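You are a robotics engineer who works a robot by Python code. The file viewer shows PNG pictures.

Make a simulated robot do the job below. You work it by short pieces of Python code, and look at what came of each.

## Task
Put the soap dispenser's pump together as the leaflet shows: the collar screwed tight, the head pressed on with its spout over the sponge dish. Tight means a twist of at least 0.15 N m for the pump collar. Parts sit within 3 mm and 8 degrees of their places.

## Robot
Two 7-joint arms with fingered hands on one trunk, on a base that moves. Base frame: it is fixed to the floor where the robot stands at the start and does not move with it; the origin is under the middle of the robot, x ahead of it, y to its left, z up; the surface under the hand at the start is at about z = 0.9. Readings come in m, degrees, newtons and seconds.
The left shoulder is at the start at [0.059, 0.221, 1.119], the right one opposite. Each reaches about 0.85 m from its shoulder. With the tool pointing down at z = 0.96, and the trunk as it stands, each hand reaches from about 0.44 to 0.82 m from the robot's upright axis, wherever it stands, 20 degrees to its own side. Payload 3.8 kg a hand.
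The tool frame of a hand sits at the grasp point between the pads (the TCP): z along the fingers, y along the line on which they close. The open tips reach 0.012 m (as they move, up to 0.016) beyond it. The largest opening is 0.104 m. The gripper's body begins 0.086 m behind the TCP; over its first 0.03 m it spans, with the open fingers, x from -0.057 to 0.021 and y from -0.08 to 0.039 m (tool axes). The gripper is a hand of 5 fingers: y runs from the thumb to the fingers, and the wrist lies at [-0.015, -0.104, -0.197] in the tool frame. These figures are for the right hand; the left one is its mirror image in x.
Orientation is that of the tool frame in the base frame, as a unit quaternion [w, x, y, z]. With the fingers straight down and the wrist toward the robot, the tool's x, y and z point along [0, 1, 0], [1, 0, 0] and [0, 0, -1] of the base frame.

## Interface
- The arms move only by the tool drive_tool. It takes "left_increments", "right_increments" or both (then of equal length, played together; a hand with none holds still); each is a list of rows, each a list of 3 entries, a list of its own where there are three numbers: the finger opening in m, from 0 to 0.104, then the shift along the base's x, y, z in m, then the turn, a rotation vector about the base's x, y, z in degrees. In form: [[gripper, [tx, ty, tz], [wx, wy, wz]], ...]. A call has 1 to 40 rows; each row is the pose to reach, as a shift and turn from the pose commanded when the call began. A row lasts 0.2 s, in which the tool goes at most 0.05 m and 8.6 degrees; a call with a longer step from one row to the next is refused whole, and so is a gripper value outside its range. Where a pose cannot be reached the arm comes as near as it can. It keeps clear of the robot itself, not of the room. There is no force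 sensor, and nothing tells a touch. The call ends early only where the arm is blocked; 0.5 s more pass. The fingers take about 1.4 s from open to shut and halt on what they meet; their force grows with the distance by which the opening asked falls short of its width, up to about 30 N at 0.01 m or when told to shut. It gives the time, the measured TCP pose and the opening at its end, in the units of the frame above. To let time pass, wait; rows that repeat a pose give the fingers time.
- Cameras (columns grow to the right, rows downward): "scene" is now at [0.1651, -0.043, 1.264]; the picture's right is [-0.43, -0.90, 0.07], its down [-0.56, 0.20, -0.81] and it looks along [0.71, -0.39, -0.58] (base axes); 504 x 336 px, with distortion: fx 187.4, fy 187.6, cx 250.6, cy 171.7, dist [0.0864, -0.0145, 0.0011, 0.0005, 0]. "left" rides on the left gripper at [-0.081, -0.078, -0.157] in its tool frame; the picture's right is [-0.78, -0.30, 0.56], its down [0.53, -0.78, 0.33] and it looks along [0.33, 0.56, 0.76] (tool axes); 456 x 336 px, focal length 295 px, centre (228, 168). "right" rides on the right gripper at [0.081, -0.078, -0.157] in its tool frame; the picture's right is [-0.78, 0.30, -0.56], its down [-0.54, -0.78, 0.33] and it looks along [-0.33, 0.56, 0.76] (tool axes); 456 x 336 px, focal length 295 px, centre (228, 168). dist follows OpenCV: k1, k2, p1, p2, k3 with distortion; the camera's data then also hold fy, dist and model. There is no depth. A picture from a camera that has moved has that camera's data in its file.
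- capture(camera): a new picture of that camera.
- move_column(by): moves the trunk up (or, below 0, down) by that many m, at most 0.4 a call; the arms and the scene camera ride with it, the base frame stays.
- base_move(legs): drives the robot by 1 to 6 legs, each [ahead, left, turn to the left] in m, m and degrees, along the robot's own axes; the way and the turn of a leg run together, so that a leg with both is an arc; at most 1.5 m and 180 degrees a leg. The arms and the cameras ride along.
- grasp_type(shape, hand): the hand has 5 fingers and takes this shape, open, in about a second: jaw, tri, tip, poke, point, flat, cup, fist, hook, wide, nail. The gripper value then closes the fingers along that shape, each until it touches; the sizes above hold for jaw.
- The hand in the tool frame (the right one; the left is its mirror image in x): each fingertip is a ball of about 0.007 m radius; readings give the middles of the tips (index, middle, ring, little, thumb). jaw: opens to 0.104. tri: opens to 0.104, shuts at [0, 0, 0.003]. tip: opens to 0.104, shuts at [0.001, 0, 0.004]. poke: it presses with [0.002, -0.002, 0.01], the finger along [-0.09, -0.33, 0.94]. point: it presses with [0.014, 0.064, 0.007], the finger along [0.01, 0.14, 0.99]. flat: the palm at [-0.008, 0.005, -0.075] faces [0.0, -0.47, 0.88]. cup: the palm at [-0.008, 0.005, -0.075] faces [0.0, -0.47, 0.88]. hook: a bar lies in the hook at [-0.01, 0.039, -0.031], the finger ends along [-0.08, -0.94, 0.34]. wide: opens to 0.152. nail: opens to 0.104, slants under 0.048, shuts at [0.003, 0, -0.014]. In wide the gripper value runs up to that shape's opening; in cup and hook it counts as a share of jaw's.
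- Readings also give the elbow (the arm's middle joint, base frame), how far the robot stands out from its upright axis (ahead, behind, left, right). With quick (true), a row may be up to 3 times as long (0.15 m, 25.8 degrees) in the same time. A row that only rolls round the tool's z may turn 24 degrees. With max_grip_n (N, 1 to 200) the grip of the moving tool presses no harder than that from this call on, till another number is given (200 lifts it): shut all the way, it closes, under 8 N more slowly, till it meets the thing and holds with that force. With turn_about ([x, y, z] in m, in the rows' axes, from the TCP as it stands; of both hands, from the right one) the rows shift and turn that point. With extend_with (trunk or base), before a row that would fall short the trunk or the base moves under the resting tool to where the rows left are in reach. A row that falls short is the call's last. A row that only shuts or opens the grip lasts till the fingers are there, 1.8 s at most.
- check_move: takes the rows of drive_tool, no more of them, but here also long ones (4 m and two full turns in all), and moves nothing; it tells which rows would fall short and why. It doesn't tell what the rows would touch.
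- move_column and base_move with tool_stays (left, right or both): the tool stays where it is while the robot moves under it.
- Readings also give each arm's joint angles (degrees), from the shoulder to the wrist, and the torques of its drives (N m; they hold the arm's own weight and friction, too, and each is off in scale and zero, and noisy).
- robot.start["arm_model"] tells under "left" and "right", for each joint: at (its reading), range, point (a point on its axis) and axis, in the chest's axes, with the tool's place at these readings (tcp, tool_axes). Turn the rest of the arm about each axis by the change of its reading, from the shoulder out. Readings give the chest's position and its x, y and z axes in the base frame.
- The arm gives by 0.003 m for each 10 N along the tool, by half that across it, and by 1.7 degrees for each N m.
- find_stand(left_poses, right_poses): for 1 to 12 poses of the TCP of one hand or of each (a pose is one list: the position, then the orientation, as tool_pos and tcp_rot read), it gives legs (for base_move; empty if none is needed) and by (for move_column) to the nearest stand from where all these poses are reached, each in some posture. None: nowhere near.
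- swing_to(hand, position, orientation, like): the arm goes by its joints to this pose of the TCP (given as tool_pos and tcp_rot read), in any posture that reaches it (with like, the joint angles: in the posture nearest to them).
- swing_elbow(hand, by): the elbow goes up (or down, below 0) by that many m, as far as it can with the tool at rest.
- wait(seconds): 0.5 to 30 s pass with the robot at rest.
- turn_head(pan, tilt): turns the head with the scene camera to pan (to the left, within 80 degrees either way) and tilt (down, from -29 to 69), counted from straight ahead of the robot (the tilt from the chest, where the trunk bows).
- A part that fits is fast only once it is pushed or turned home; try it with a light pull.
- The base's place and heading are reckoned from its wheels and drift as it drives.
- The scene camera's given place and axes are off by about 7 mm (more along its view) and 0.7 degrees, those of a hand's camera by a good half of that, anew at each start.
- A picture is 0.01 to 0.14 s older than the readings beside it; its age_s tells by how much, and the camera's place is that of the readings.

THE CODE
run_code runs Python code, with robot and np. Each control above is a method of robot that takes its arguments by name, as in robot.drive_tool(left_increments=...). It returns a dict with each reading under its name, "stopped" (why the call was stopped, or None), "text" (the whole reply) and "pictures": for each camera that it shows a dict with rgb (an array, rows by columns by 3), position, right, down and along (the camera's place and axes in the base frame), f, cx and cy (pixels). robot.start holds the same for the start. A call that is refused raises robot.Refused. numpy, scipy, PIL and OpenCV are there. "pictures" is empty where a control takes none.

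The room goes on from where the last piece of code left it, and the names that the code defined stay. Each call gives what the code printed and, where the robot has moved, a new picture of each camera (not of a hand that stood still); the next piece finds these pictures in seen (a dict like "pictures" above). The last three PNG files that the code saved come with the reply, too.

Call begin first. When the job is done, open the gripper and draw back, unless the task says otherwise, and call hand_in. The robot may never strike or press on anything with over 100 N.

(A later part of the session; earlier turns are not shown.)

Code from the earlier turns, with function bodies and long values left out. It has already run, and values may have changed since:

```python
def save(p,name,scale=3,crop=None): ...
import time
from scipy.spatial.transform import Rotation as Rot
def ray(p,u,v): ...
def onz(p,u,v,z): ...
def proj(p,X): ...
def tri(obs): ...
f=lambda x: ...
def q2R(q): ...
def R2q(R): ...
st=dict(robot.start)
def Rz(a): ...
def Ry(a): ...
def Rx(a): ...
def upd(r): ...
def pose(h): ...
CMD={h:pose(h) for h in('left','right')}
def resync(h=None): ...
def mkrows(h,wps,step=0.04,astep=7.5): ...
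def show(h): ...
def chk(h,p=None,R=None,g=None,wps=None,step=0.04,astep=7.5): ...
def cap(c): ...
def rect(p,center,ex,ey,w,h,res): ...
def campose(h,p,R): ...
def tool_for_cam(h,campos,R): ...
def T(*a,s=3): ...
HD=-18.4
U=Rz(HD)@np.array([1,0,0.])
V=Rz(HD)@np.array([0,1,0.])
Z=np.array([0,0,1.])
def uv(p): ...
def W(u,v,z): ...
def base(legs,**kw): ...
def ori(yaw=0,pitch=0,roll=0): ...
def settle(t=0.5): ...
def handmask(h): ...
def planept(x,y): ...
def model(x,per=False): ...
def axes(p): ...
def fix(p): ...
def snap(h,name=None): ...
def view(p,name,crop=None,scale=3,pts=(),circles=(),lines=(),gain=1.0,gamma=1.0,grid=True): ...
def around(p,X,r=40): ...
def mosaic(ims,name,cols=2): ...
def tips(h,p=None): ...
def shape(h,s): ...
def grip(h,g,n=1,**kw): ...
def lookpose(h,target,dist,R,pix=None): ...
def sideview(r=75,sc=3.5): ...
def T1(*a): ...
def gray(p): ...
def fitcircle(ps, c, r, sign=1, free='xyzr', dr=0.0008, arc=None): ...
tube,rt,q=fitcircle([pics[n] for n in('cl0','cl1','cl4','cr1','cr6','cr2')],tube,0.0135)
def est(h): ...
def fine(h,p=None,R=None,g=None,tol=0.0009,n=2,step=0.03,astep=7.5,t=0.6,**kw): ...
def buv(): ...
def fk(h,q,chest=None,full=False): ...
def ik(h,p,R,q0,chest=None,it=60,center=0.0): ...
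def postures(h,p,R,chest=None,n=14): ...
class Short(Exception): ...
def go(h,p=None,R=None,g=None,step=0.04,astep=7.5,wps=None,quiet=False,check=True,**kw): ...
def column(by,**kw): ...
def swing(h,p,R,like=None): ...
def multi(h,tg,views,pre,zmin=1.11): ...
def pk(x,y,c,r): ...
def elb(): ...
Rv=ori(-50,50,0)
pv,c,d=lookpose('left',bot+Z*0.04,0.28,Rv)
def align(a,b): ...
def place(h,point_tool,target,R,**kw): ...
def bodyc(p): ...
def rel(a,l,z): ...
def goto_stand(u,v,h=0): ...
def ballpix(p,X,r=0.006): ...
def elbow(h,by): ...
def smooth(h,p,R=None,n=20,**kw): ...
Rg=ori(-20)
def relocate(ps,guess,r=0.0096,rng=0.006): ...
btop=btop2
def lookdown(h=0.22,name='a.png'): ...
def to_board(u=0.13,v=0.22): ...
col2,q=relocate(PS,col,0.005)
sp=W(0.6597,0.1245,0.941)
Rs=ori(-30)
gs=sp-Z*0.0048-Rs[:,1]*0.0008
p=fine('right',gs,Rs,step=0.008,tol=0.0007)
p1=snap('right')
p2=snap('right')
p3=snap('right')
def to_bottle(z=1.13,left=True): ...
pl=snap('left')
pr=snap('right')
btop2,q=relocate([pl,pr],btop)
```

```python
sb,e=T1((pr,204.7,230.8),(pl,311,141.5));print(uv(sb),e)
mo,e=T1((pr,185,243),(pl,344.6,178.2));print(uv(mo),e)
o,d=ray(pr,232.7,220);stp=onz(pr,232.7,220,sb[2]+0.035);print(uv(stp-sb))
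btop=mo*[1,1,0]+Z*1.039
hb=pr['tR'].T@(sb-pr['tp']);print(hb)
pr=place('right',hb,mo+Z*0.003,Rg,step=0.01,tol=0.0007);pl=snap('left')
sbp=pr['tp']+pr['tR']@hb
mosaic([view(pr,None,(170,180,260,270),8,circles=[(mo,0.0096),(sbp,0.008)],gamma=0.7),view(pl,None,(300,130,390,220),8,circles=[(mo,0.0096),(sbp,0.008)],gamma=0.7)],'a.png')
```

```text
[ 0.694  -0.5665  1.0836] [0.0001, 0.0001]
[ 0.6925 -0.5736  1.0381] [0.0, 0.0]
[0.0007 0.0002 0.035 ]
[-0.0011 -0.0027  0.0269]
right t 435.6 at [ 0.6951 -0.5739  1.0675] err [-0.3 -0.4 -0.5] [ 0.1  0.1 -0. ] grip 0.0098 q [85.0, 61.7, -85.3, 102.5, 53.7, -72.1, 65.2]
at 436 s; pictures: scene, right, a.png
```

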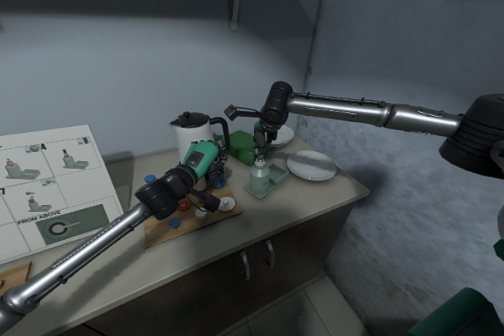

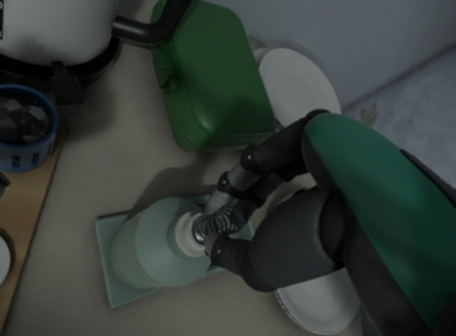

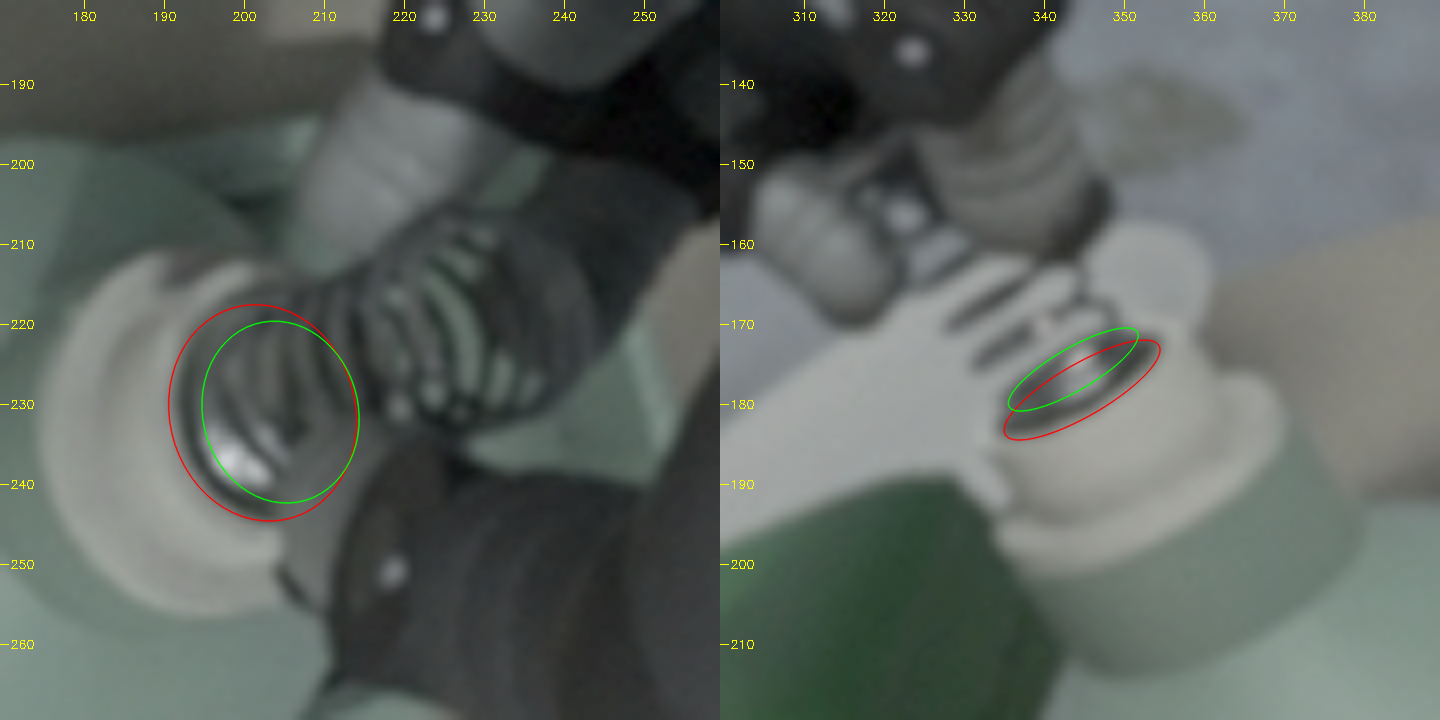

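```python
go('right',CMD['right'][0]-Z*0.0155,step=0.003);settle();pr=snap('right');pl=snap('left')
ims=[view(pr,None,(170,180,260,270),5,gamma=0.7),view(pl,None,(300,130,390,220),5,gamma=0.7)]
grip('right',0.02,2);pr=snap('right');ims.append(view(pr,None,(170,180,260,270),5,gamma=0.7))
mosaic(ims,'b.png',3)
go('right',CMD['right'][0]+Z*0.05,step=0.015)
p=lookdown()
```

```text
right t 439.3 pos [ 0.4789 -0.764   1.0521] err mm [ 0.  -0.3 -0.4] rot err [-0.3 -0.3  0.1] grip 0.0098 q [84.5, 61.7, -87.7, 102.7, 51.8, -69.8, 67.2]
right grip 0.0185 [[0.0095, 0.0172, 0.0038], [-0.0094, 0.0168, 0.0035], [-0.0253, -0.007, -0.0565], [-0.0366, -0.0083, -0.0622], [-0.0007, -0.0176, 0.0032]] None
right t 443.0 pos [ 0.4767 -0.7632  1.1005] err mm [-2.2  0.5 -2. ] rot err [-0.2 -0.4 -0. ] grip 0.0185 q [88.1, 62.1, -84.1, 103.5, 56.0, -75.2, 63.8]
[ 0.7313 -0.6317  1.08  ]
right t 444.5 pos [ 0.4949 -0.8329  1.0753] err mm [ 0.4 -2.7 -4.7] rot err [-0.1  0.1  0.1] grip 0.0185 q [83.1, 61.4, -79.5, 80.4, 77.4, -62.2, 39.1]
offset [ 0.0022  0.0013 -0.2155]
at 445 s; pictures: scene, right, b.png, a.png
```

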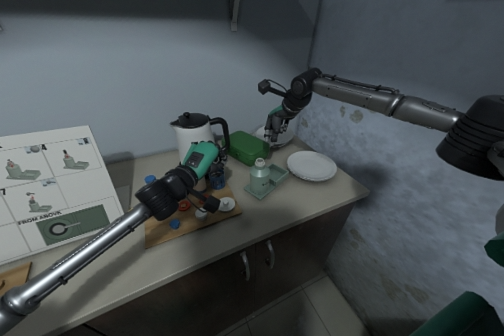

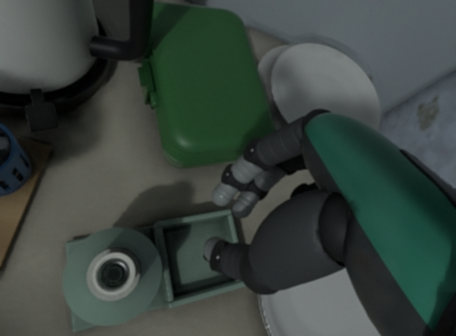

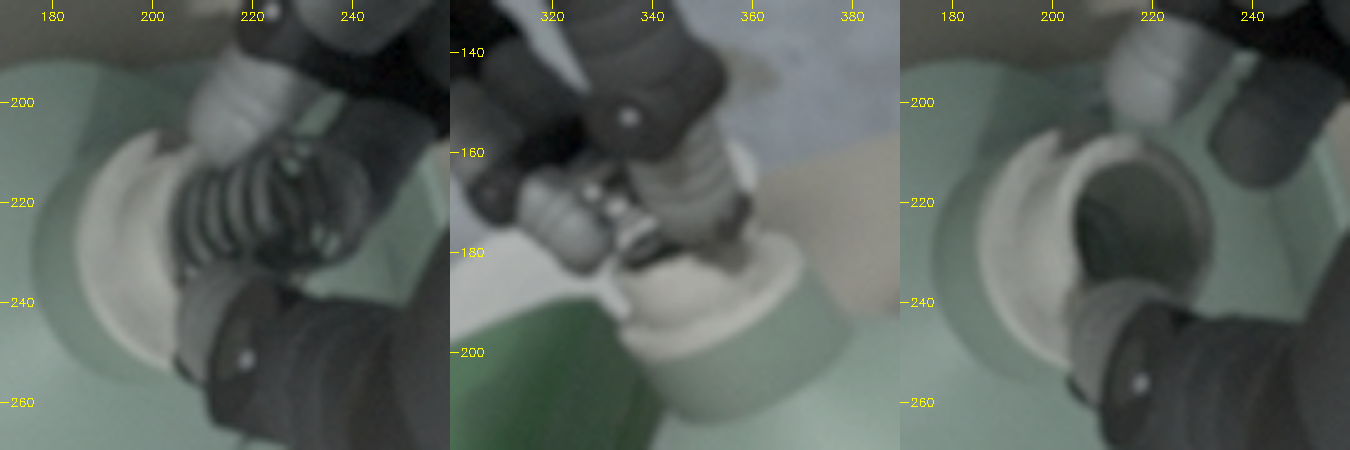

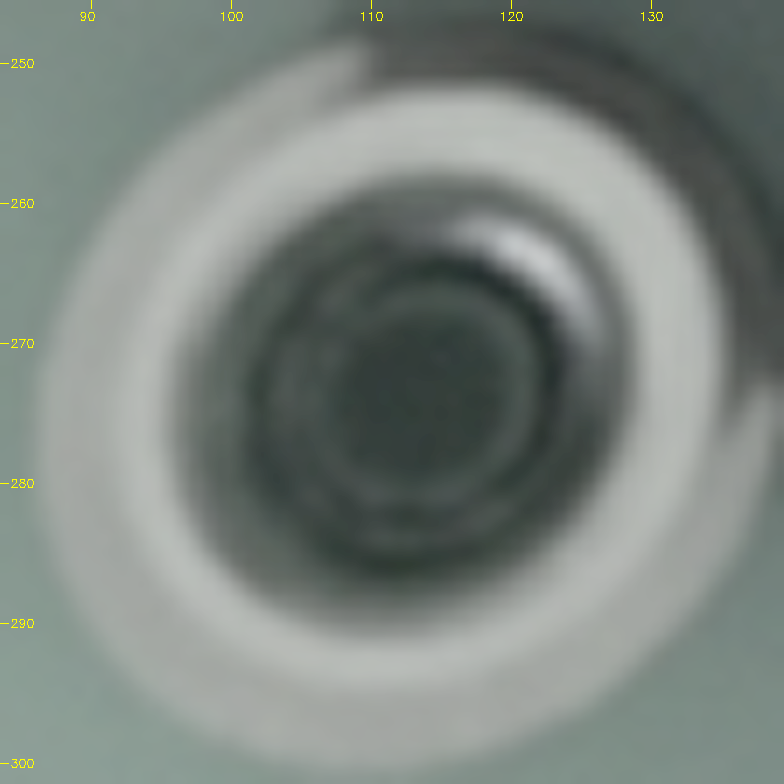

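```python
to_board(0.12,0.20)
grip('right',0.06)
head0=W(0.606,0.132,0.938)
PS=[]
go('right',W(0.62,0.09,1.04),ori(25,25));settle(0.7);PS.append(snap('right'))
go('right',W(0.64,0.07,1.03),ori(-5,0));settle(0.7);PS.append(snap('right'))
go('right',W(0.63,0.12,1.04),ori(-30,5));settle(0.7);PS.append(snap('right'))
col2,q=relocate(PS,col2,0.005);print(uv(col2),q)
c3,r3,q=fitcircle(PS,col2,0.0215,0,'zr');print(uv(c3),r3,q)
mosaic([view(p,None,around(p,head0-Z*0.01-V*0.01,50),5,circles=[(head0,0.017),(col2,0.0215)],gamma=0.7) for p in PS],'a.png',3)
```

```text
base [0.1699, 0.1404, -19.3] [0.567, 0.391, 0.565, 0.539]
[  0.1169   0.1869 -19.3   ]
right grip 0.0618 [[0.008, 0.0372, 0.0043], [-0.0087, 0.0374, 0.0039], [-0.0253, -0.007, -0.0565], [-0.0366, -0.0083, -0.0622], [0.0004, -0.0384, 0.0023]] None
right t 459.8 pos [ 0.6154 -0.1114  1.0418] err mm [-1.3 -1.1  1.8] rot err [-0.1 -0.1  0.2] grip 0.0619 q [73.4, 61.0, -90.0, 122.9, 17.7, -40.1, 68.3]
right t 462.1 pos [ 0.6283 -0.1355  1.0313] err mm [-1.1  0.1  1.3] rot err [-0.2 -0.1 -0. ] grip 0.0619 q [80.8, 43.8, -87.2, 107.5, 45.9, -75.1, 73.3]
right t 464.1 pos [ 0.635  -0.0841  1.0407] err mm [-0.7  0.9  0.7] rot err [-0.  -0.3  0. ] grip 0.0619 q [81.8, 27.1, -88.3, 102.8, 39.6, -99.3, 101.7]
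[0.6786 0.1702 0.9389] 0.833
[0.6786 0.1702 0.9384] 0.022386548306170245 0.569
at 465 s; pictures: scene, right, left, a.png
```

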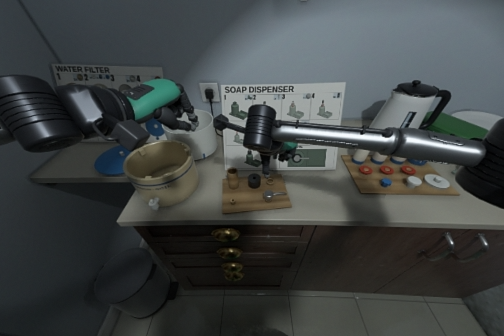

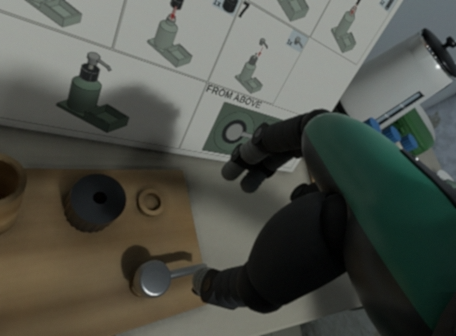

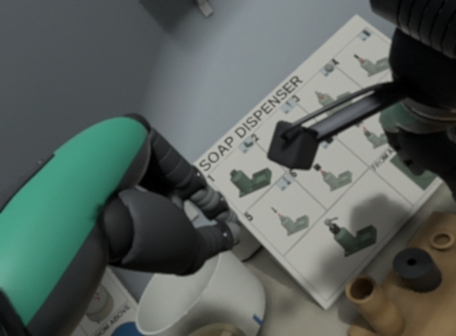

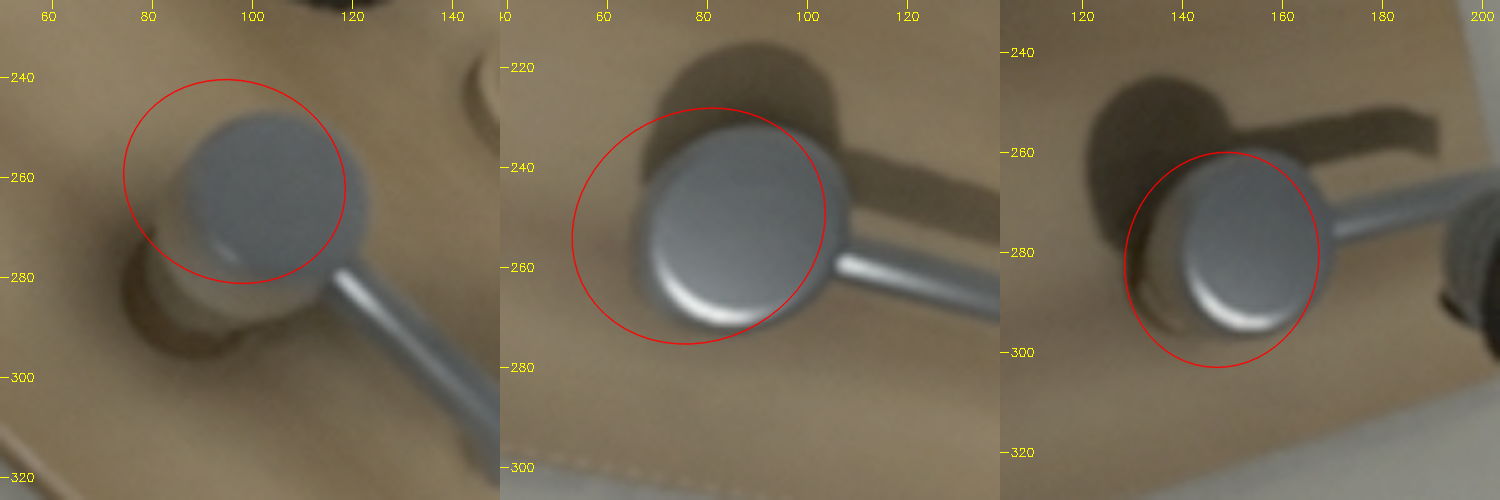

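```python
head,e=T1((PS[0],104.3,265),(PS[1],88,251.8),(PS[2],155,277.7));print('head',uv(head),e)
ct=col2*[1,1,0]+Z*0.938
Rc=ori(0);gc=ct-Z*0.009+Rc[:,1]*0.001
fine('right',gc+Z*0.04,Rc,n=1)
p=fine('right',gc,Rc,step=0.01)
im1=view(p,None,(160,150,290,290),5,circles=[(t,0.007,'v') for t in np.array(tips('right',p))[[0,1,4]]]+[(ct,0.022)],gamma=0.6)
grip('right',0.0,1,max_grip_n=6);settle()
go('right',CMD['right'][0]+Z*0.04,step=0.01);settle();p=snap('right')
mosaic([im1,view(p,None,(160,150,290,290),5,gamma=0.6)],'a.png')
```

```text
head [0.6078 0.1259 0.9373] [0.0002, 0.0003, 0.0]
right t 469.9 at [0.6796 0.1711 0.9689] err [-0.1  0.9 -0.1] [ 0.   0.1 -0.1] grip 0.0619 q [77.5, 22.9, -91.4, 86.0, 42.1, -68.1, 72.8]
right t 472.9 at [0.6792 0.1701 0.9292] err [-0.4 -0.1  0.2] [0.  0.2 0.4] grip 0.0619 q [73.7, 21.7, -92.6, 82.7, 38.5, -64.3, 73.4]
right grip 0.0356 [[0.0086, 0.0243, 0.0036], [-0.008, 0.0256, 0.0034], [-0.0252, -0.0069, -0.0603], [-0.036, -0.0084, -0.0663], [-0.0004, -0.0308, 0.003]] None
right t 476.4 pos [ 0.6984 -0.0508  0.9691] err mm [-0.2  2.3  0.1] rot err [0.  0.2 0.4] grip 0.0365 q [77.8, 23.0, -91.5, 86.2, 42.3, -68.0, 72.5]
at 477 s; pictures: scene, right, a.png
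```

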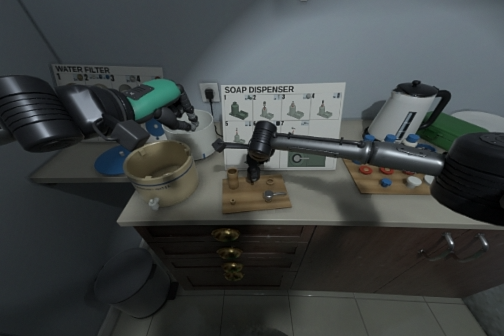

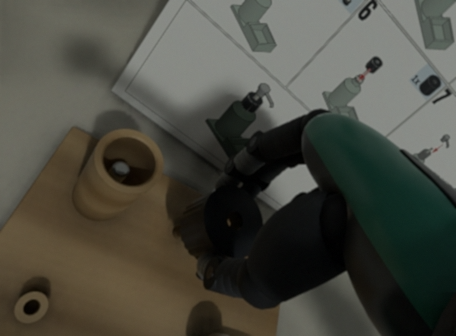

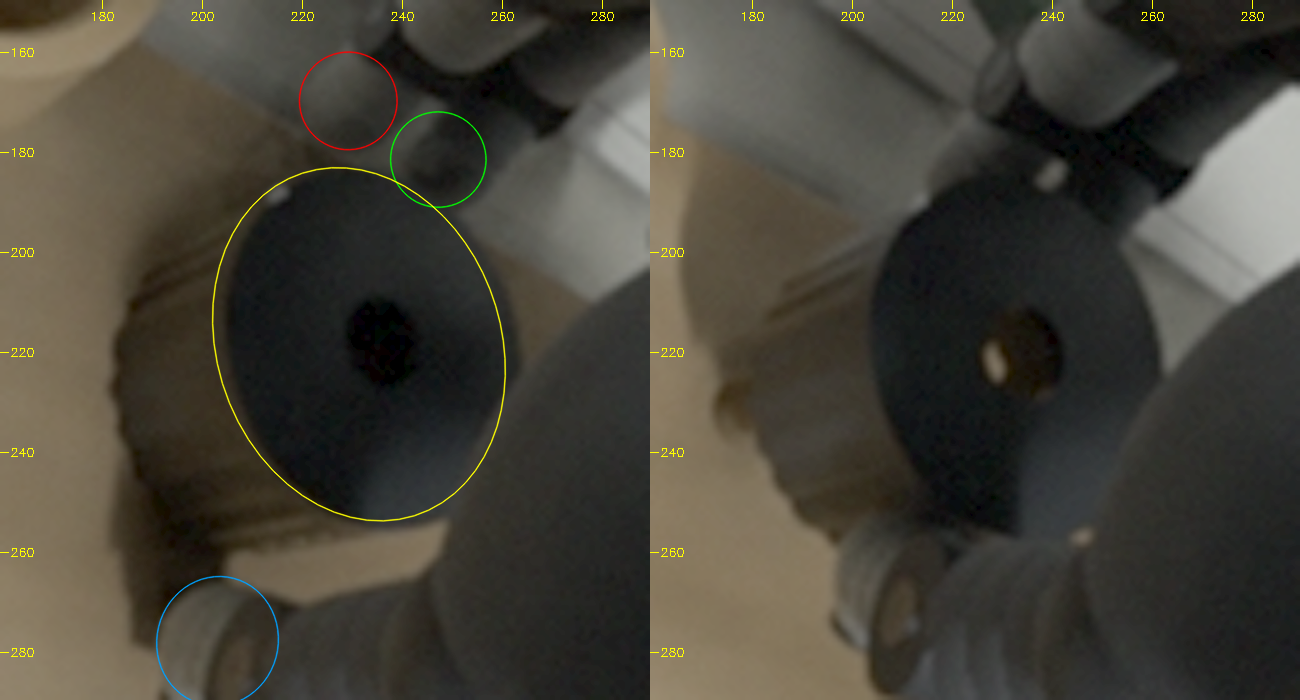

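```python
go('right',W(0.675,0.10,0.99),step=0.02)
go('right',W(0.675,-0.09,0.97),step=0.03)
p1=fine('right',W(0.675,-0.09,0.9232),step=0.008,n=1)
grip('right',0.06,2);p2=snap('right')
go('right',W(0.675,-0.09,0.99));settle();p3=snap('right')
mosaic([view(p,None,(140,150,290,290),3.5,gamma=0.6) for p in(p1,p2,p3)],'a.png',3)
grip('right',0.048)
p=fine('right',head+Z*0.04,ori(4),n=1)
view(p,'b.png',(100,130,330,330),4,circles=[(t,0.007,'v') for t in np.array(tips('right',p))[[0,1,4]]]+[(head,0.015)],gamma=0.6)
```

```text
right t 480.2 pos [ 0.6706 -0.1171  0.9875] err mm [-1.5  1.1 -2.5] rot err [ 0.2 -0.   0.4] grip 0.0359 q [78.8, 35.6, -90.3, 95.2, 44.6, -66.4, 68.5]
right t 482.1 pos [ 0.6117 -0.2948  0.9689] err mm [-0.4  3.7 -1.1] rot err [0.  0.2 0.4] grip 0.0359 q [77.8, 60.0, -91.3, 96.7, 53.6, -50.0, 49.4]
right t 485.5 at [ 0.6742 -0.0898  0.9238] err [-0.8  0.2  0.6] [-0.1 -0.4 -0.2] grip 0.0359 q [72.7, 57.9, -91.9, 93.0, 48.2, -45.3, 52.7]
right grip 0.0635 [[0.0085, 0.037, 0.0049], [-0.0076, 0.0365, 0.0038], [-0.0251, -0.007, -0.0561], [-0.0352, -0.0077, -0.0616], [-0.0007, -0.0398, 0.0039]] None
right t 488.1 pos [ 0.6113 -0.2985  0.988 ] err mm [-0.8 -0.  -2. ] rot err [-0.2 -0.5 -0.2] grip 0.0635 q [78.3, 61.2, -89.8, 97.9, 54.3, -51.6, 48.9]
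right grip 0.0483 [[0.0091, 0.0315, 0.004], [-0.0086, 0.03, 0.0042], [-0.0255, -0.0069, -0.0567], [-0.0352, -0.0077, -0.0616], [0.0004, -0.0313, 0.0027]] None
right t 494.1 at [0.6071 0.1255 0.9773] err [-0.7 -0.3 -0. ] [-0.1 -0.1  0.1] grip 0.0478 q [76.8, 38.6, -92.4, 108.8, 39.2, -70.4, 75.3]
at 494 s; pictures: scene, right, a.png, b.png
```

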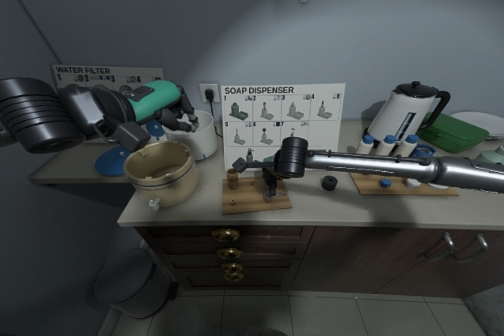

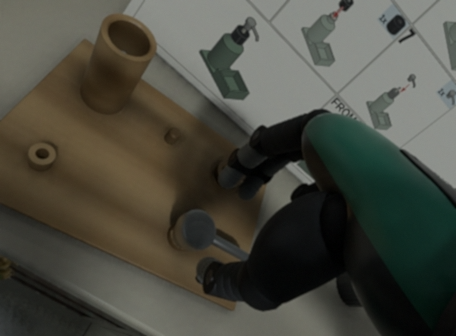

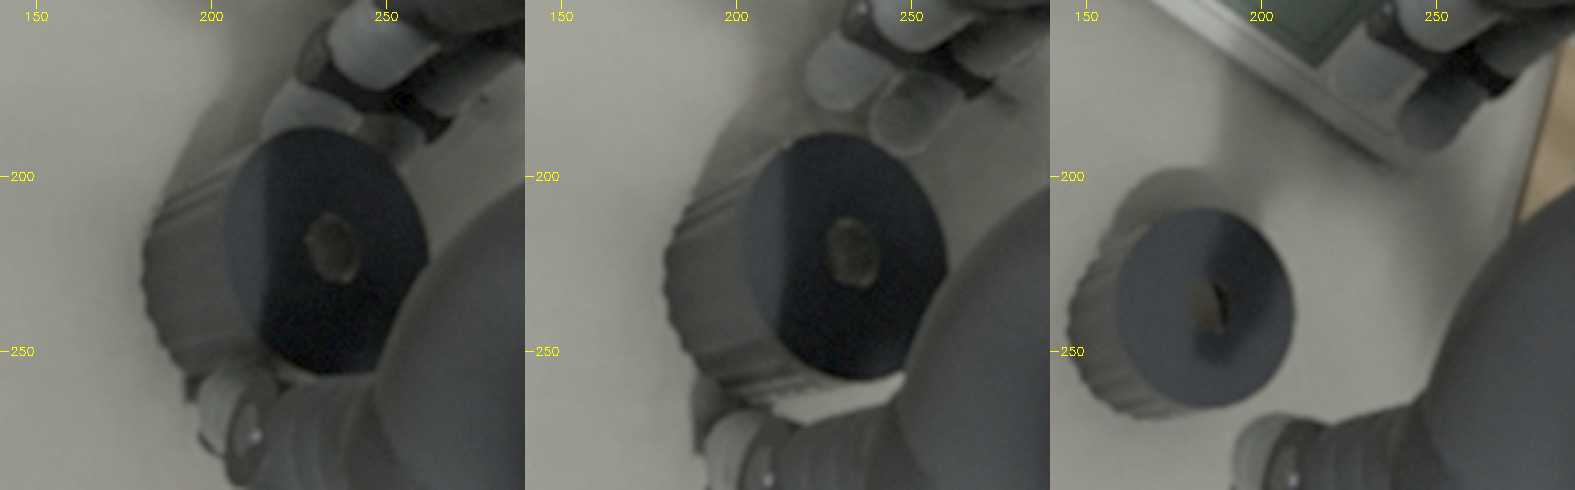

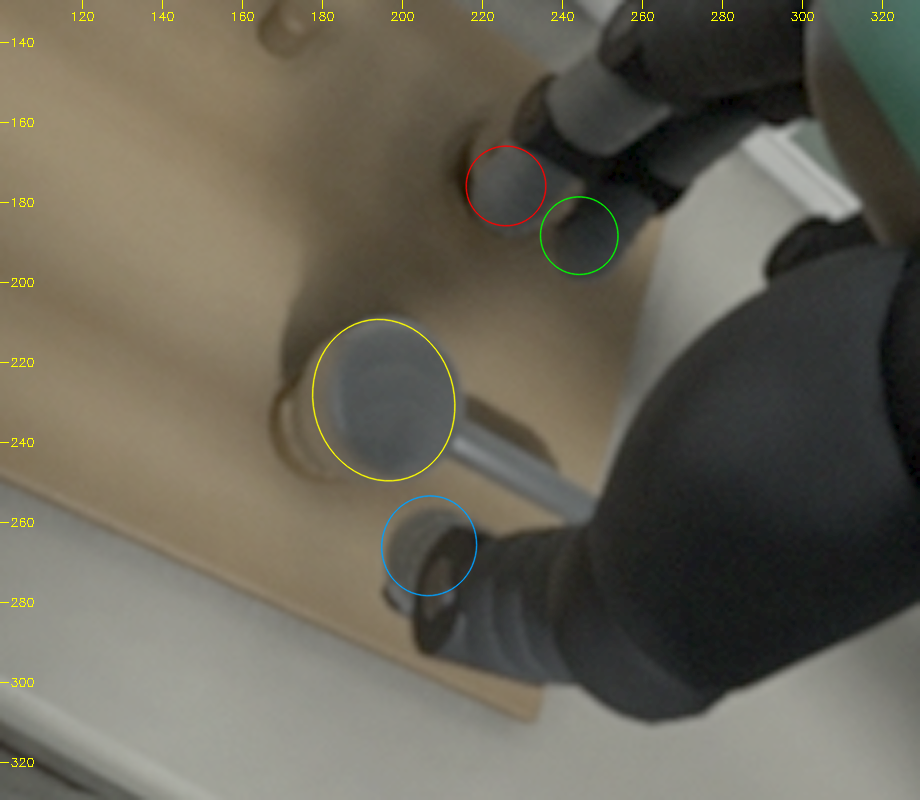

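```python
Rh=ori(4);gh=head-Z*0.003+Rh[:,1]*0.001
p=fine('right',gh,Rh,step=0.01)
grip('right',0.0,1,max_grip_n=6);settle()
go('right',CMD['right'][0]+Z*0.035,step=0.006)
go('right',W(0.61,0.0,1.06),step=0.025);settle()
Rv2=ori(-50,60,0);pv2,c,d=lookpose('left',W(0.61,0,1.04),0.27,Rv2);print(uv(pv2),uv(c))
go('left',pv2,Rv2);settle();pl=snap('left','headside');pr=snap('right','headside_r');tp=pr['tp']
mosaic([view(pr,None,(170,170,290,290),6,gamma=0.6),view(pl,None,around(pl,tp-Z*0.01,50),7,pts=[tp,tp-Z*0.01,tp-Z*0.02,tp-Z*0.03],gamma=0.6)],'a.png')
```

```text
right t 499.2 at [0.6089 0.1252 0.9345] err [ 0.1 -0.7  0.2] [-0.1 -0.2  0. ] grip 0.0478 q [72.5, 37.3, -94.0, 105.0, 34.2, -66.7, 76.5]
right grip 0.0229 [[0.0085, 0.0181, 0.0051], [-0.0079, 0.0161, 0.0044], [-0.0249, -0.007, -0.0578], [-0.0363, -0.0078, -0.0643], [-0.0006, -0.0221, 0.0025]] None
right t 502.8 pos [ 0.6176 -0.0741  0.9709] err mm [ 0.2 -1.4  1.6] rot err [ 0.1 -0.1 -0.5] grip 0.023 q [76.1, 38.5, -92.6, 108.2, 38.4, -69.9, 75.6]
right t 504.8 pos [ 0.5769 -0.1938  1.0601] err mm [-1.9 -1.3  0.1] rot err [ 0.1 -0.1 -0.4] grip 0.023 q [84.1, 61.4, -86.2, 117.5, 54.6, -67.3, 58.3]
[0.6009 0.1144 1.0434] [0.4246 0.1958 1.0539]
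left t 507.3 pos [ 0.6045 -0.0837  1.0418] err mm [-1.8 -2.6 -1.6] rot err [ 0.3  0.1 -0.1] grip 0.0001 q [20.1, 28.9, -47.0, 106.0, -37.6, 0.5, 70.8]
at 508 s; pictures: scene, right, left, a.png
```

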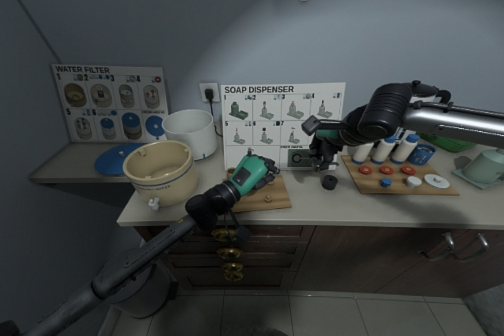

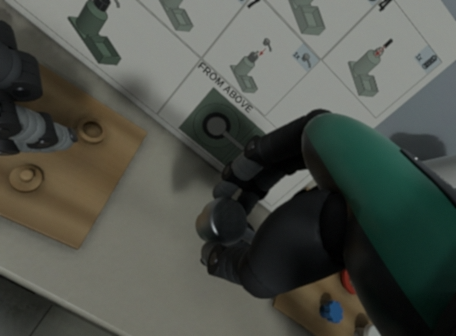

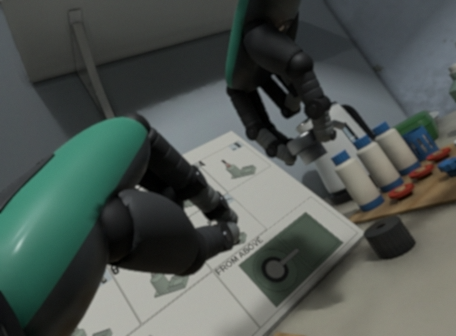

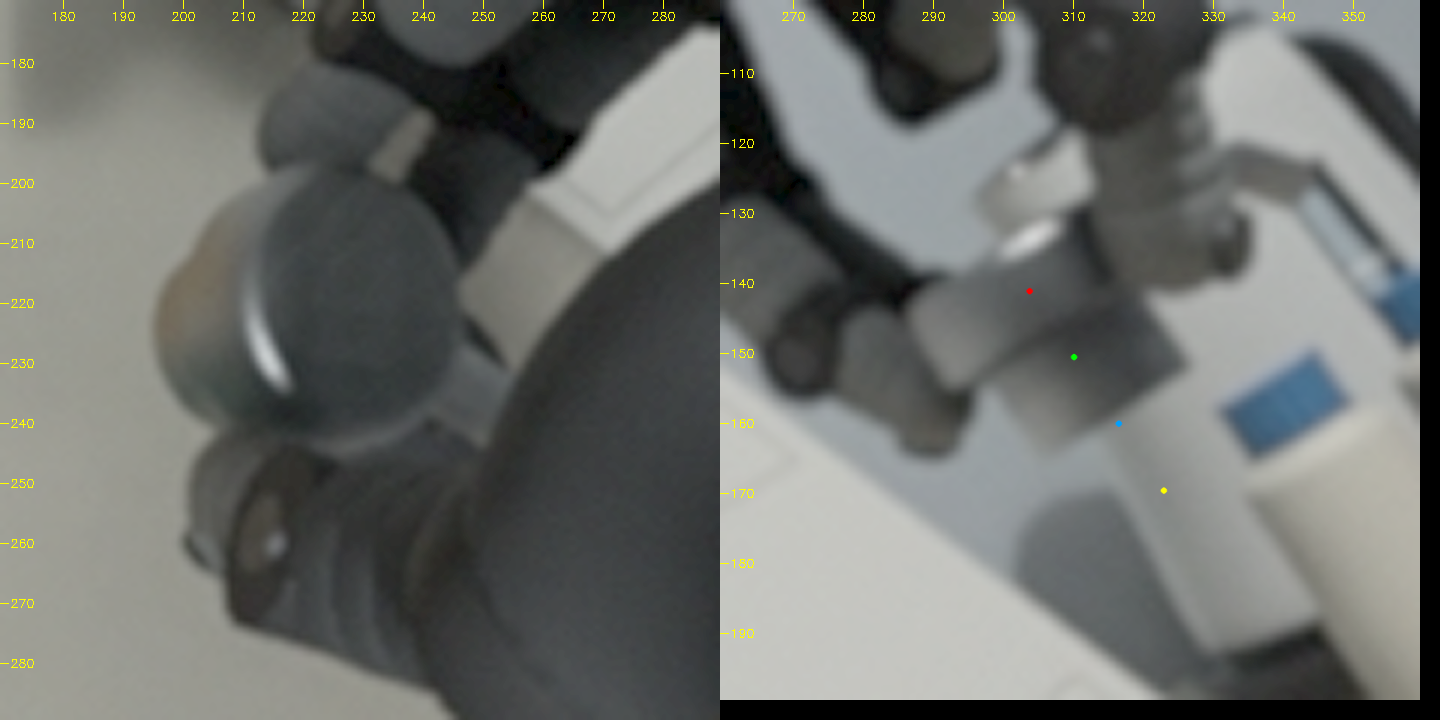

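```python
go('right',W(0.605,-0.05,0.95),step=0.025)
p1=fine('right',W(0.605,-0.05,0.9185),step=0.006,n=1);pl1=snap('left')
grip('right',0.045,2);p2=snap('right');pl2=snap('left')
go('right',W(0.605,-0.05,0.99),step=0.02);settle();p3=snap('right');pl3=snap('left')
X=W(0.605,-0.06,0.915)
mosaic([view(p,None,(160,160,290,290),3.5,gamma=0.6) for p in(p1,p2,p3)]+[view(p,None,around(p,X,45),5,gamma=0.6) for p in(pl1,pl2,pl3)],'a.png',3)
```

```text
right t 511.4 pos [ 0.557  -0.2403  0.9504] err mm [-1.3 -1.9  0.4] rot err [ 0.1 -0.1 -0.4] grip 0.0226 q [72.6, 66.0, -92.1, 112.3, 42.7, -51.4, 59.3]
right t 513.4 at [ 0.605  -0.0503  0.9186] err [ 0.  -0.3  0.1] [ 0.1 -0.1 -0.4] grip 0.0226 q [69.1, 63.9, -92.8, 109.3, 38.5, -48.8, 61.7]
right grip 0.0443 [[0.0074, 0.0292, 0.0041], [-0.0077, 0.0302, 0.0047], [-0.025, -0.0071, -0.0559], [-0.0368, -0.008, -0.0612], [-0.0005, -0.0303, 0.0031]] None
right t 516.4 pos [ 0.5588 -0.2406  0.9899] err mm [ 0.5 -2.2 -0.1] rot err [-0.  -0.2 -0.4] grip 0.0443 q [78.6, 67.7, -91.9, 115.1, 48.6, -55.2, 56.6]
at 517 s; pictures: scene, right, a.png
```

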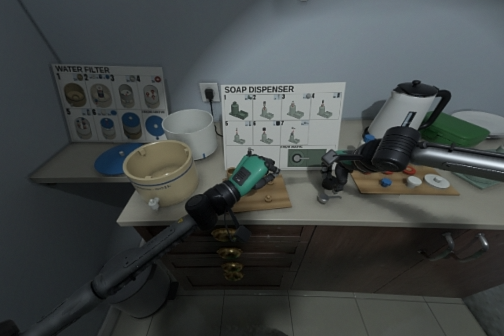

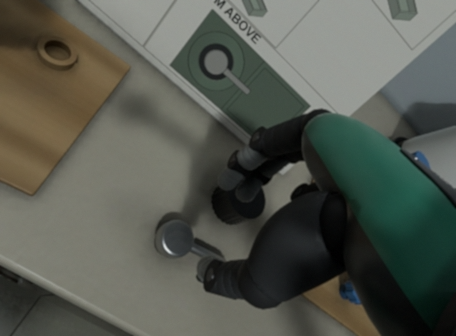

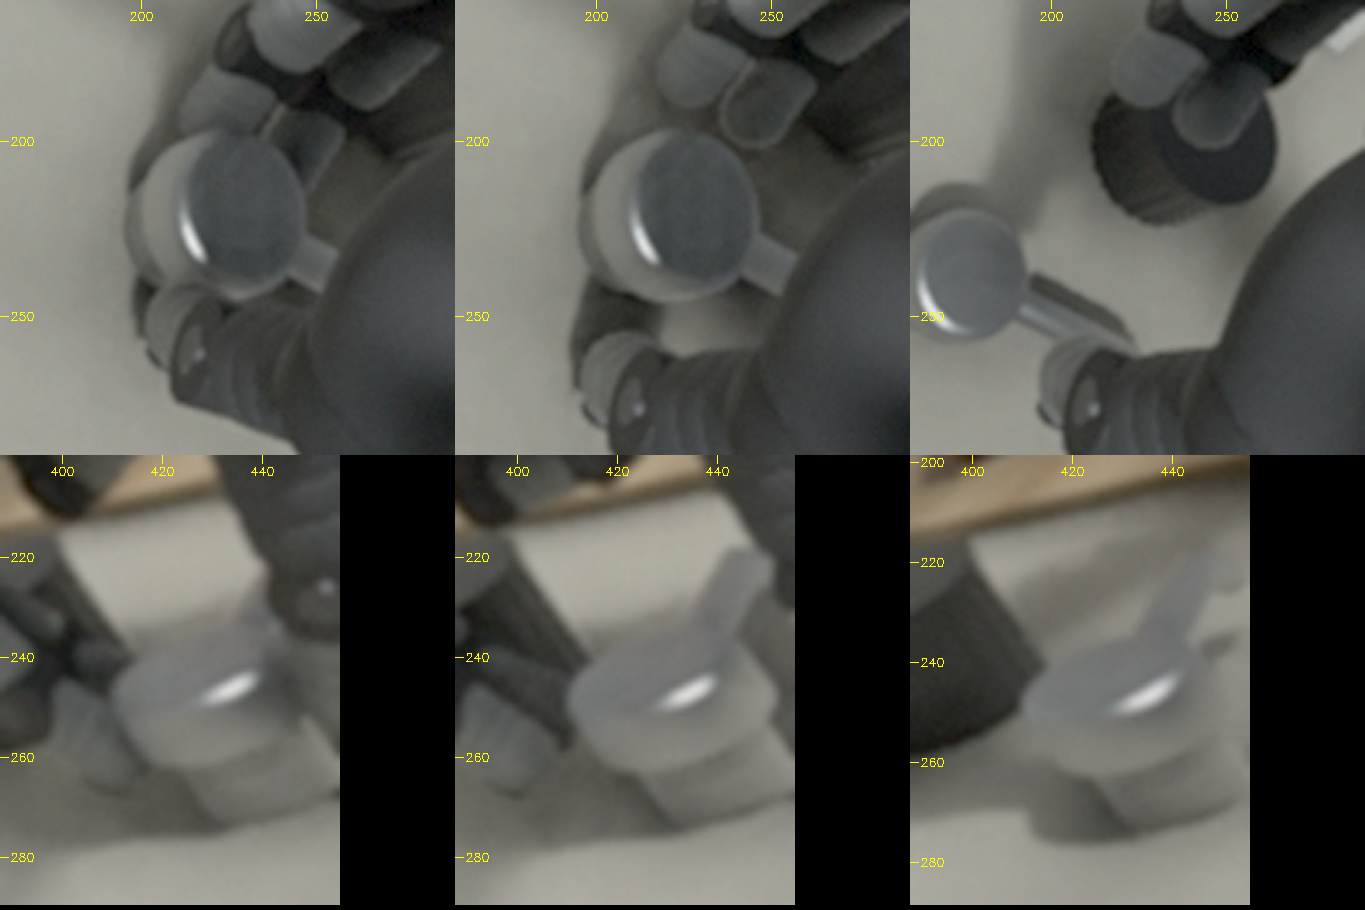

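```python
go('left',wps=[(pv2+Z*0.08,Rv2,None),(rel(0.46,0.25,1.17),ori(-30,35,0),None)],quiet=True)
go('right',W(0.60,0.08,1.12),ori(10,0));settle();q1=snap('right','brd1')
view(q1,'a.png',None,3,gamma=0.7)
def RU(a): return Rot.from_rotvec(U*np.radians(a)).as_matrix()
def RV(a): return Rot.from_rotvec(V*np.radians(a)).as_matrix()
Re=np.stack([-V,-Z,U],1)
b=buv();cp,cR=np.array(st['chest position']),np.array(st['chest axes']).T
def chest_at(bu,bv,bh=0,dz=0):
    b=buv();dh=HD+bh-b[2];return (W(bu,bv,0)+Rz(dh)@(cp-W(b[0],b[1],0))+Z*dz,Rz(dh)@cR)
for bu,bv in((0.0,0.25),(0.0,0.38),(-0.08,0.3)):
    ch=chest_at(bu,bv);print('base',bu,bv)
    for q,m,el in postures('right',W(0.53,0.17,0.903),Re,ch,n=10)[:3]:
        ms=[];qq=q
        for th,z in((0,1.05),(30,1.06),(60,1.06),(90,1.06),(110,1.05),(130,1.04)):
            qq,e,m2,el2=ik('right',W(0.56,0.15,z),RU(-th)@Re,qq,ch,center=0.1);ms.append((round(m2),round(e,3)))
        print(' ',q.round(),round(m),uv(el),ms,qq.round())
```

```text
right t 523.6 pos [ 0.5931 -0.1127  1.1185] err mm [-1.5  0.8 -1.5] rot err [ 0.   0.2 -0.4] grip 0.0443 q [89.6, 50.1, -82.9, 117.0, 60.3, -75.4, 59.1]
base 0.0 0.25
  [ 42.  33. -80.  99.  -8. -65. -95.] 45 [ 0.1916 -0.1005  1.0904] [(31, np.float64(0.0)), (22, np.float64(0.0)), (9, np.float64(0.0)), (0, np.float64(0.0)), (0, np.float64(0.025)), (0, np.float64(0.036))] [  78.   10. -133.   81.  -12. -115. -172.]
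  [  21.   25.  -56.   99.  -17.  -62. -113.] 45 [ 0.1277 -0.071   1.0349] [(31, np.float64(0.0)), (21, np.float64(0.0)), (9, np.float64(0.0)), (0, np.float64(0.0)), (0, np.float64(0.025)), (0, np.float64(0.035))] [  78.   10. -133.   81.  -13. -115. -172.]
  [ -0.   1. -26.  99. 153.  51.  34.] 11 [0.037  0.0407 0.9947] [(4, np.float64(0.0)), (16, np.float64(0.0)), (19, np.float64(0.0)), (22, np.float64(0.0)), (25, np.float64(0.0)), (29, np.float64(0.0))] [ 14.   6. -41.  81.  78.  72. -22.]
base 0.0 0.38
  [ 41.  53. -80. 106.  -6. -52. -92.] 38 [ 0.1498 -0.0549  1.139 ] [(25, np.float64(0.0)), (27, np.float64(0.0)), (19, np.float64(0.0)), (9, np.float64(0.0)), (6, np.float64(0.0)), (0, np.float64(0.003))] [  76.   34. -128.   91.  -29. -113. -172.]
  [  18.   46.  -50.  106.   -7.  -50. -111.] 38 [ 0.0978 -0.033   1.0826] [(25, np.float64(0.0)), (27, np.float64(0.0)), (19, np.float64(0.0)), (9, np.float64(0.0)), (6, np.float64(0.0)), (0, np.float64(0.003))] [  76.   34. -128.   91.  -29. -113. -172.]
  [ -6. -21.  10. 106.  -2. -44. 158.] 2 [0.0124 0.2606 1.0112] [(5, np.float64(0.0)), (8, np.float64(0.0)), (13, np.float64(0.0)), (9, np.float64(0.0)), (7, np.float64(0.0)), (9, np.float64(0.0))] [ 10.  25. -36.  91. -92. -68. 163.]
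base -0.08 0.3
  [ 49.  33. -80.  86.  -0. -52. -98.] 56 [ 0.1336 -0.0541  1.1148] [(46, np.float64(0.0)), (37, np.float64(0.0)), (24, np.float64(0.0)), (15, np.float64(0.0)), (11, np.float64(0.0)), (0, np.float64(0.001))] [  75.   14. -127.   66.  -19. -104. -172.]
  [  34.   29.  -59.   86.   -5.  -52. -114.] 52 [ 0.0962 -0.0354  1.0691] [(46, np.float64(0.0)), (36, np.float64(0.0)), (24, np.float64(0.0)), (15, np.float64(0.0)), (11, np.float64(0.0)), (0, np.float64(0.001))] [  75.   14. -127.   66.  -19. -104. -172.]
  [ 11.  -2. -15.  86. 163.  45.  22.] 1 [0.0154 0.0974 1.0045] [(0, np.float64(0.004)), (15, np.float64(0.0)), (19, np.float64(0.0)), (24, np.float64(0.0)), (27, np.float64(0.0)), (30, np.float64(0.0))] [ 26.   7. -38.  66.  82.  67. -14.]
at 524 s; pictures: scene, right, left, a.png
```

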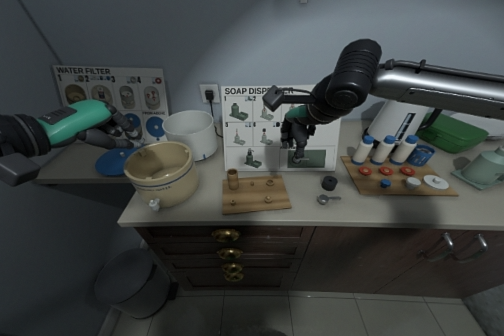

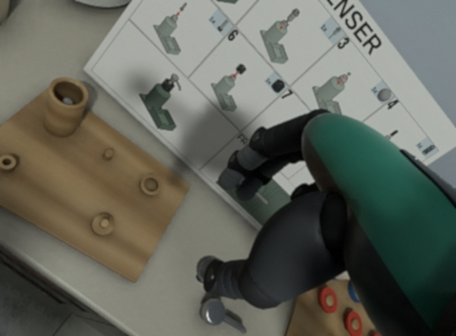

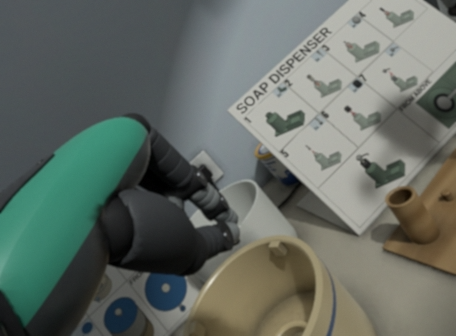

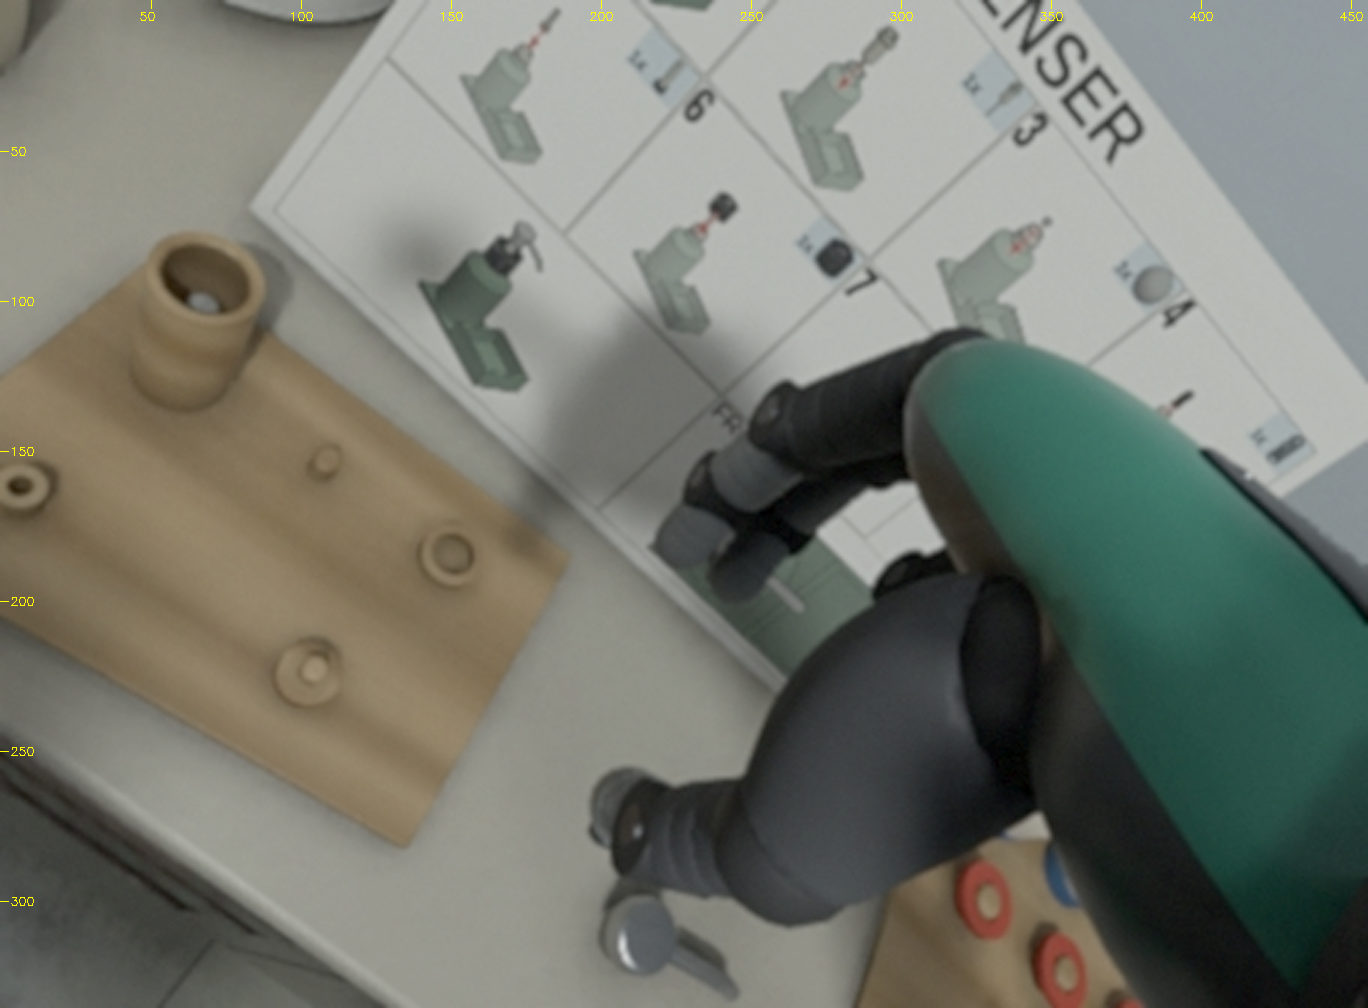

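```python
print('FR',uv(onz(q1,135,283,0.906)),'BR',uv(onz(q1,190,186,0.906)),'edge',uv(onz(q1,10,250,0.9)),uv(onz(q1,135,333,0.9)))
tube2,q=relocate([q1],tube,0.0134);print(uv(tube2),q)
def seq_margin(h,Rg_,q0,ch,yawend=0,vv=0.16):
    qq,e,m,el=ik(h,W(0.53,0.17,0.903),Rg_,q0,ch,center=0.15,it=40)
    if e>0.002: return None
    qs=[qq];mm=[m];els=[el]
    for th,z in((0,1.04),(30,1.06),(60,1.06),(90,1.06),(115,1.05),(135,1.04)):
        qq,e,m,el=ik(h,W(0.56,vv,z),Rz(yawend*th/135)@RU(-th)@Rg_,qq,ch,center=0.15,it=25)
        if e>0.002: return None
        qs.append(qq);mm.append(m);els.append(el)
    return min(mm),qs,els
import itertools
t0=time.time();out=[]
for bu,bv,dz in itertools.product((-0.1,0.0),(0.3,0.45),(0,-0.12)):
    ch=chest_at(bu,bv,0,dz)
    for q0 in([10,20,-40,95,150,55,50],[42,33,-80,99,-8,-65,-95],[60,60,-80,95,-150,50,80]):
        for ye in(0,25):
            r=seq_margin('right',Re,q0,ch,ye)
            if r: out.append((r[0],'right',bu,bv,dz,ye,r[1][0].round(),r[1][-1].round()))
print(time.time()-t0)
for o in sorted(out,key=lambda o:-o[0])[:14]: print(round(o[0]),*o[1:])
```

```text
FR [0.5788 0.054  0.906 ] BR [0.7271 0.0667 0.906 ] edge [0.5379 0.179  0.9   ] [0.538 0.02  0.9  ]
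[0.6738 0.2434 0.9775] 0.792
6.021838665008545
20 right -0.1 0.45 0 25 [  50.   50.  -79.   84.    6.  -34. -102.] [  60.   44. -101.   64.  -71.  -69. -152.]
10 right 0.0 0.45 0 25 [ 37.  62. -75. 106.  -6. -42. -92.] [  51.   60.  -96.   90.  -75.  -76. -162.]
9 right -0.1 0.45 -0.12 25 [  60.   59.  -77.  100.   24.  -45. -114.] [  80.   56. -109.   86.  -60.  -65. -163.]
7 right -0.1 0.3 0 25 [  49.   31.  -78.   81.    1.  -50. -101.] [  68.   28. -114.   67.  -53.  -80. -165.]
1 right 0.0 0.45 -0.12 25 [  48.   73.  -72.  122.   14.  -50. -104.] [  70.   72. -102.  109.  -65.  -69. -171.]
1 right -0.1 0.3 -0.12 25 [  60.   38.  -77.   97.   15.  -62. -108.] [  92.   34. -127.   88.  -38.  -82. -171.]
1 right -0.1 0.45 0 0 [  50.   50.  -79.   84.    6.  -34. -102.] [  70.   33. -117.   65.  -37.  -91. -171.]
1 right 0.0 0.3 -0.12 0 [  0.  -3. -17. 119. 163.  67.  14.] [ 15.  15. -36. 104.  90.  64. -44.]
1 right 0.0 0.3 -0.12 25 [  0.  -3. -17. 119. 163.  67.  14.] [  9.  27. -28. 111.  94.  37. -27.]
0 right -0.1 0.3 -0.12 0 [ 17. -11.  -8.  97. 164.  61.   7.] [ 32.  11. -38.  81.  93.  62. -36.]
0 right -0.1 0.3 -0.12 25 [ 17. -11.  -8.  97. 164.  61.   7.] [ 26.  21. -30.  88.  88.  33. -17.]
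0 right -0.1 0.3 -0.12 0 [  60.   38.  -77.   97.   15.  -62. -108.] [ 101.   10. -143.   81.    2. -104. -172.]
at 524 s; pictures: none, as the robot has not moved
```

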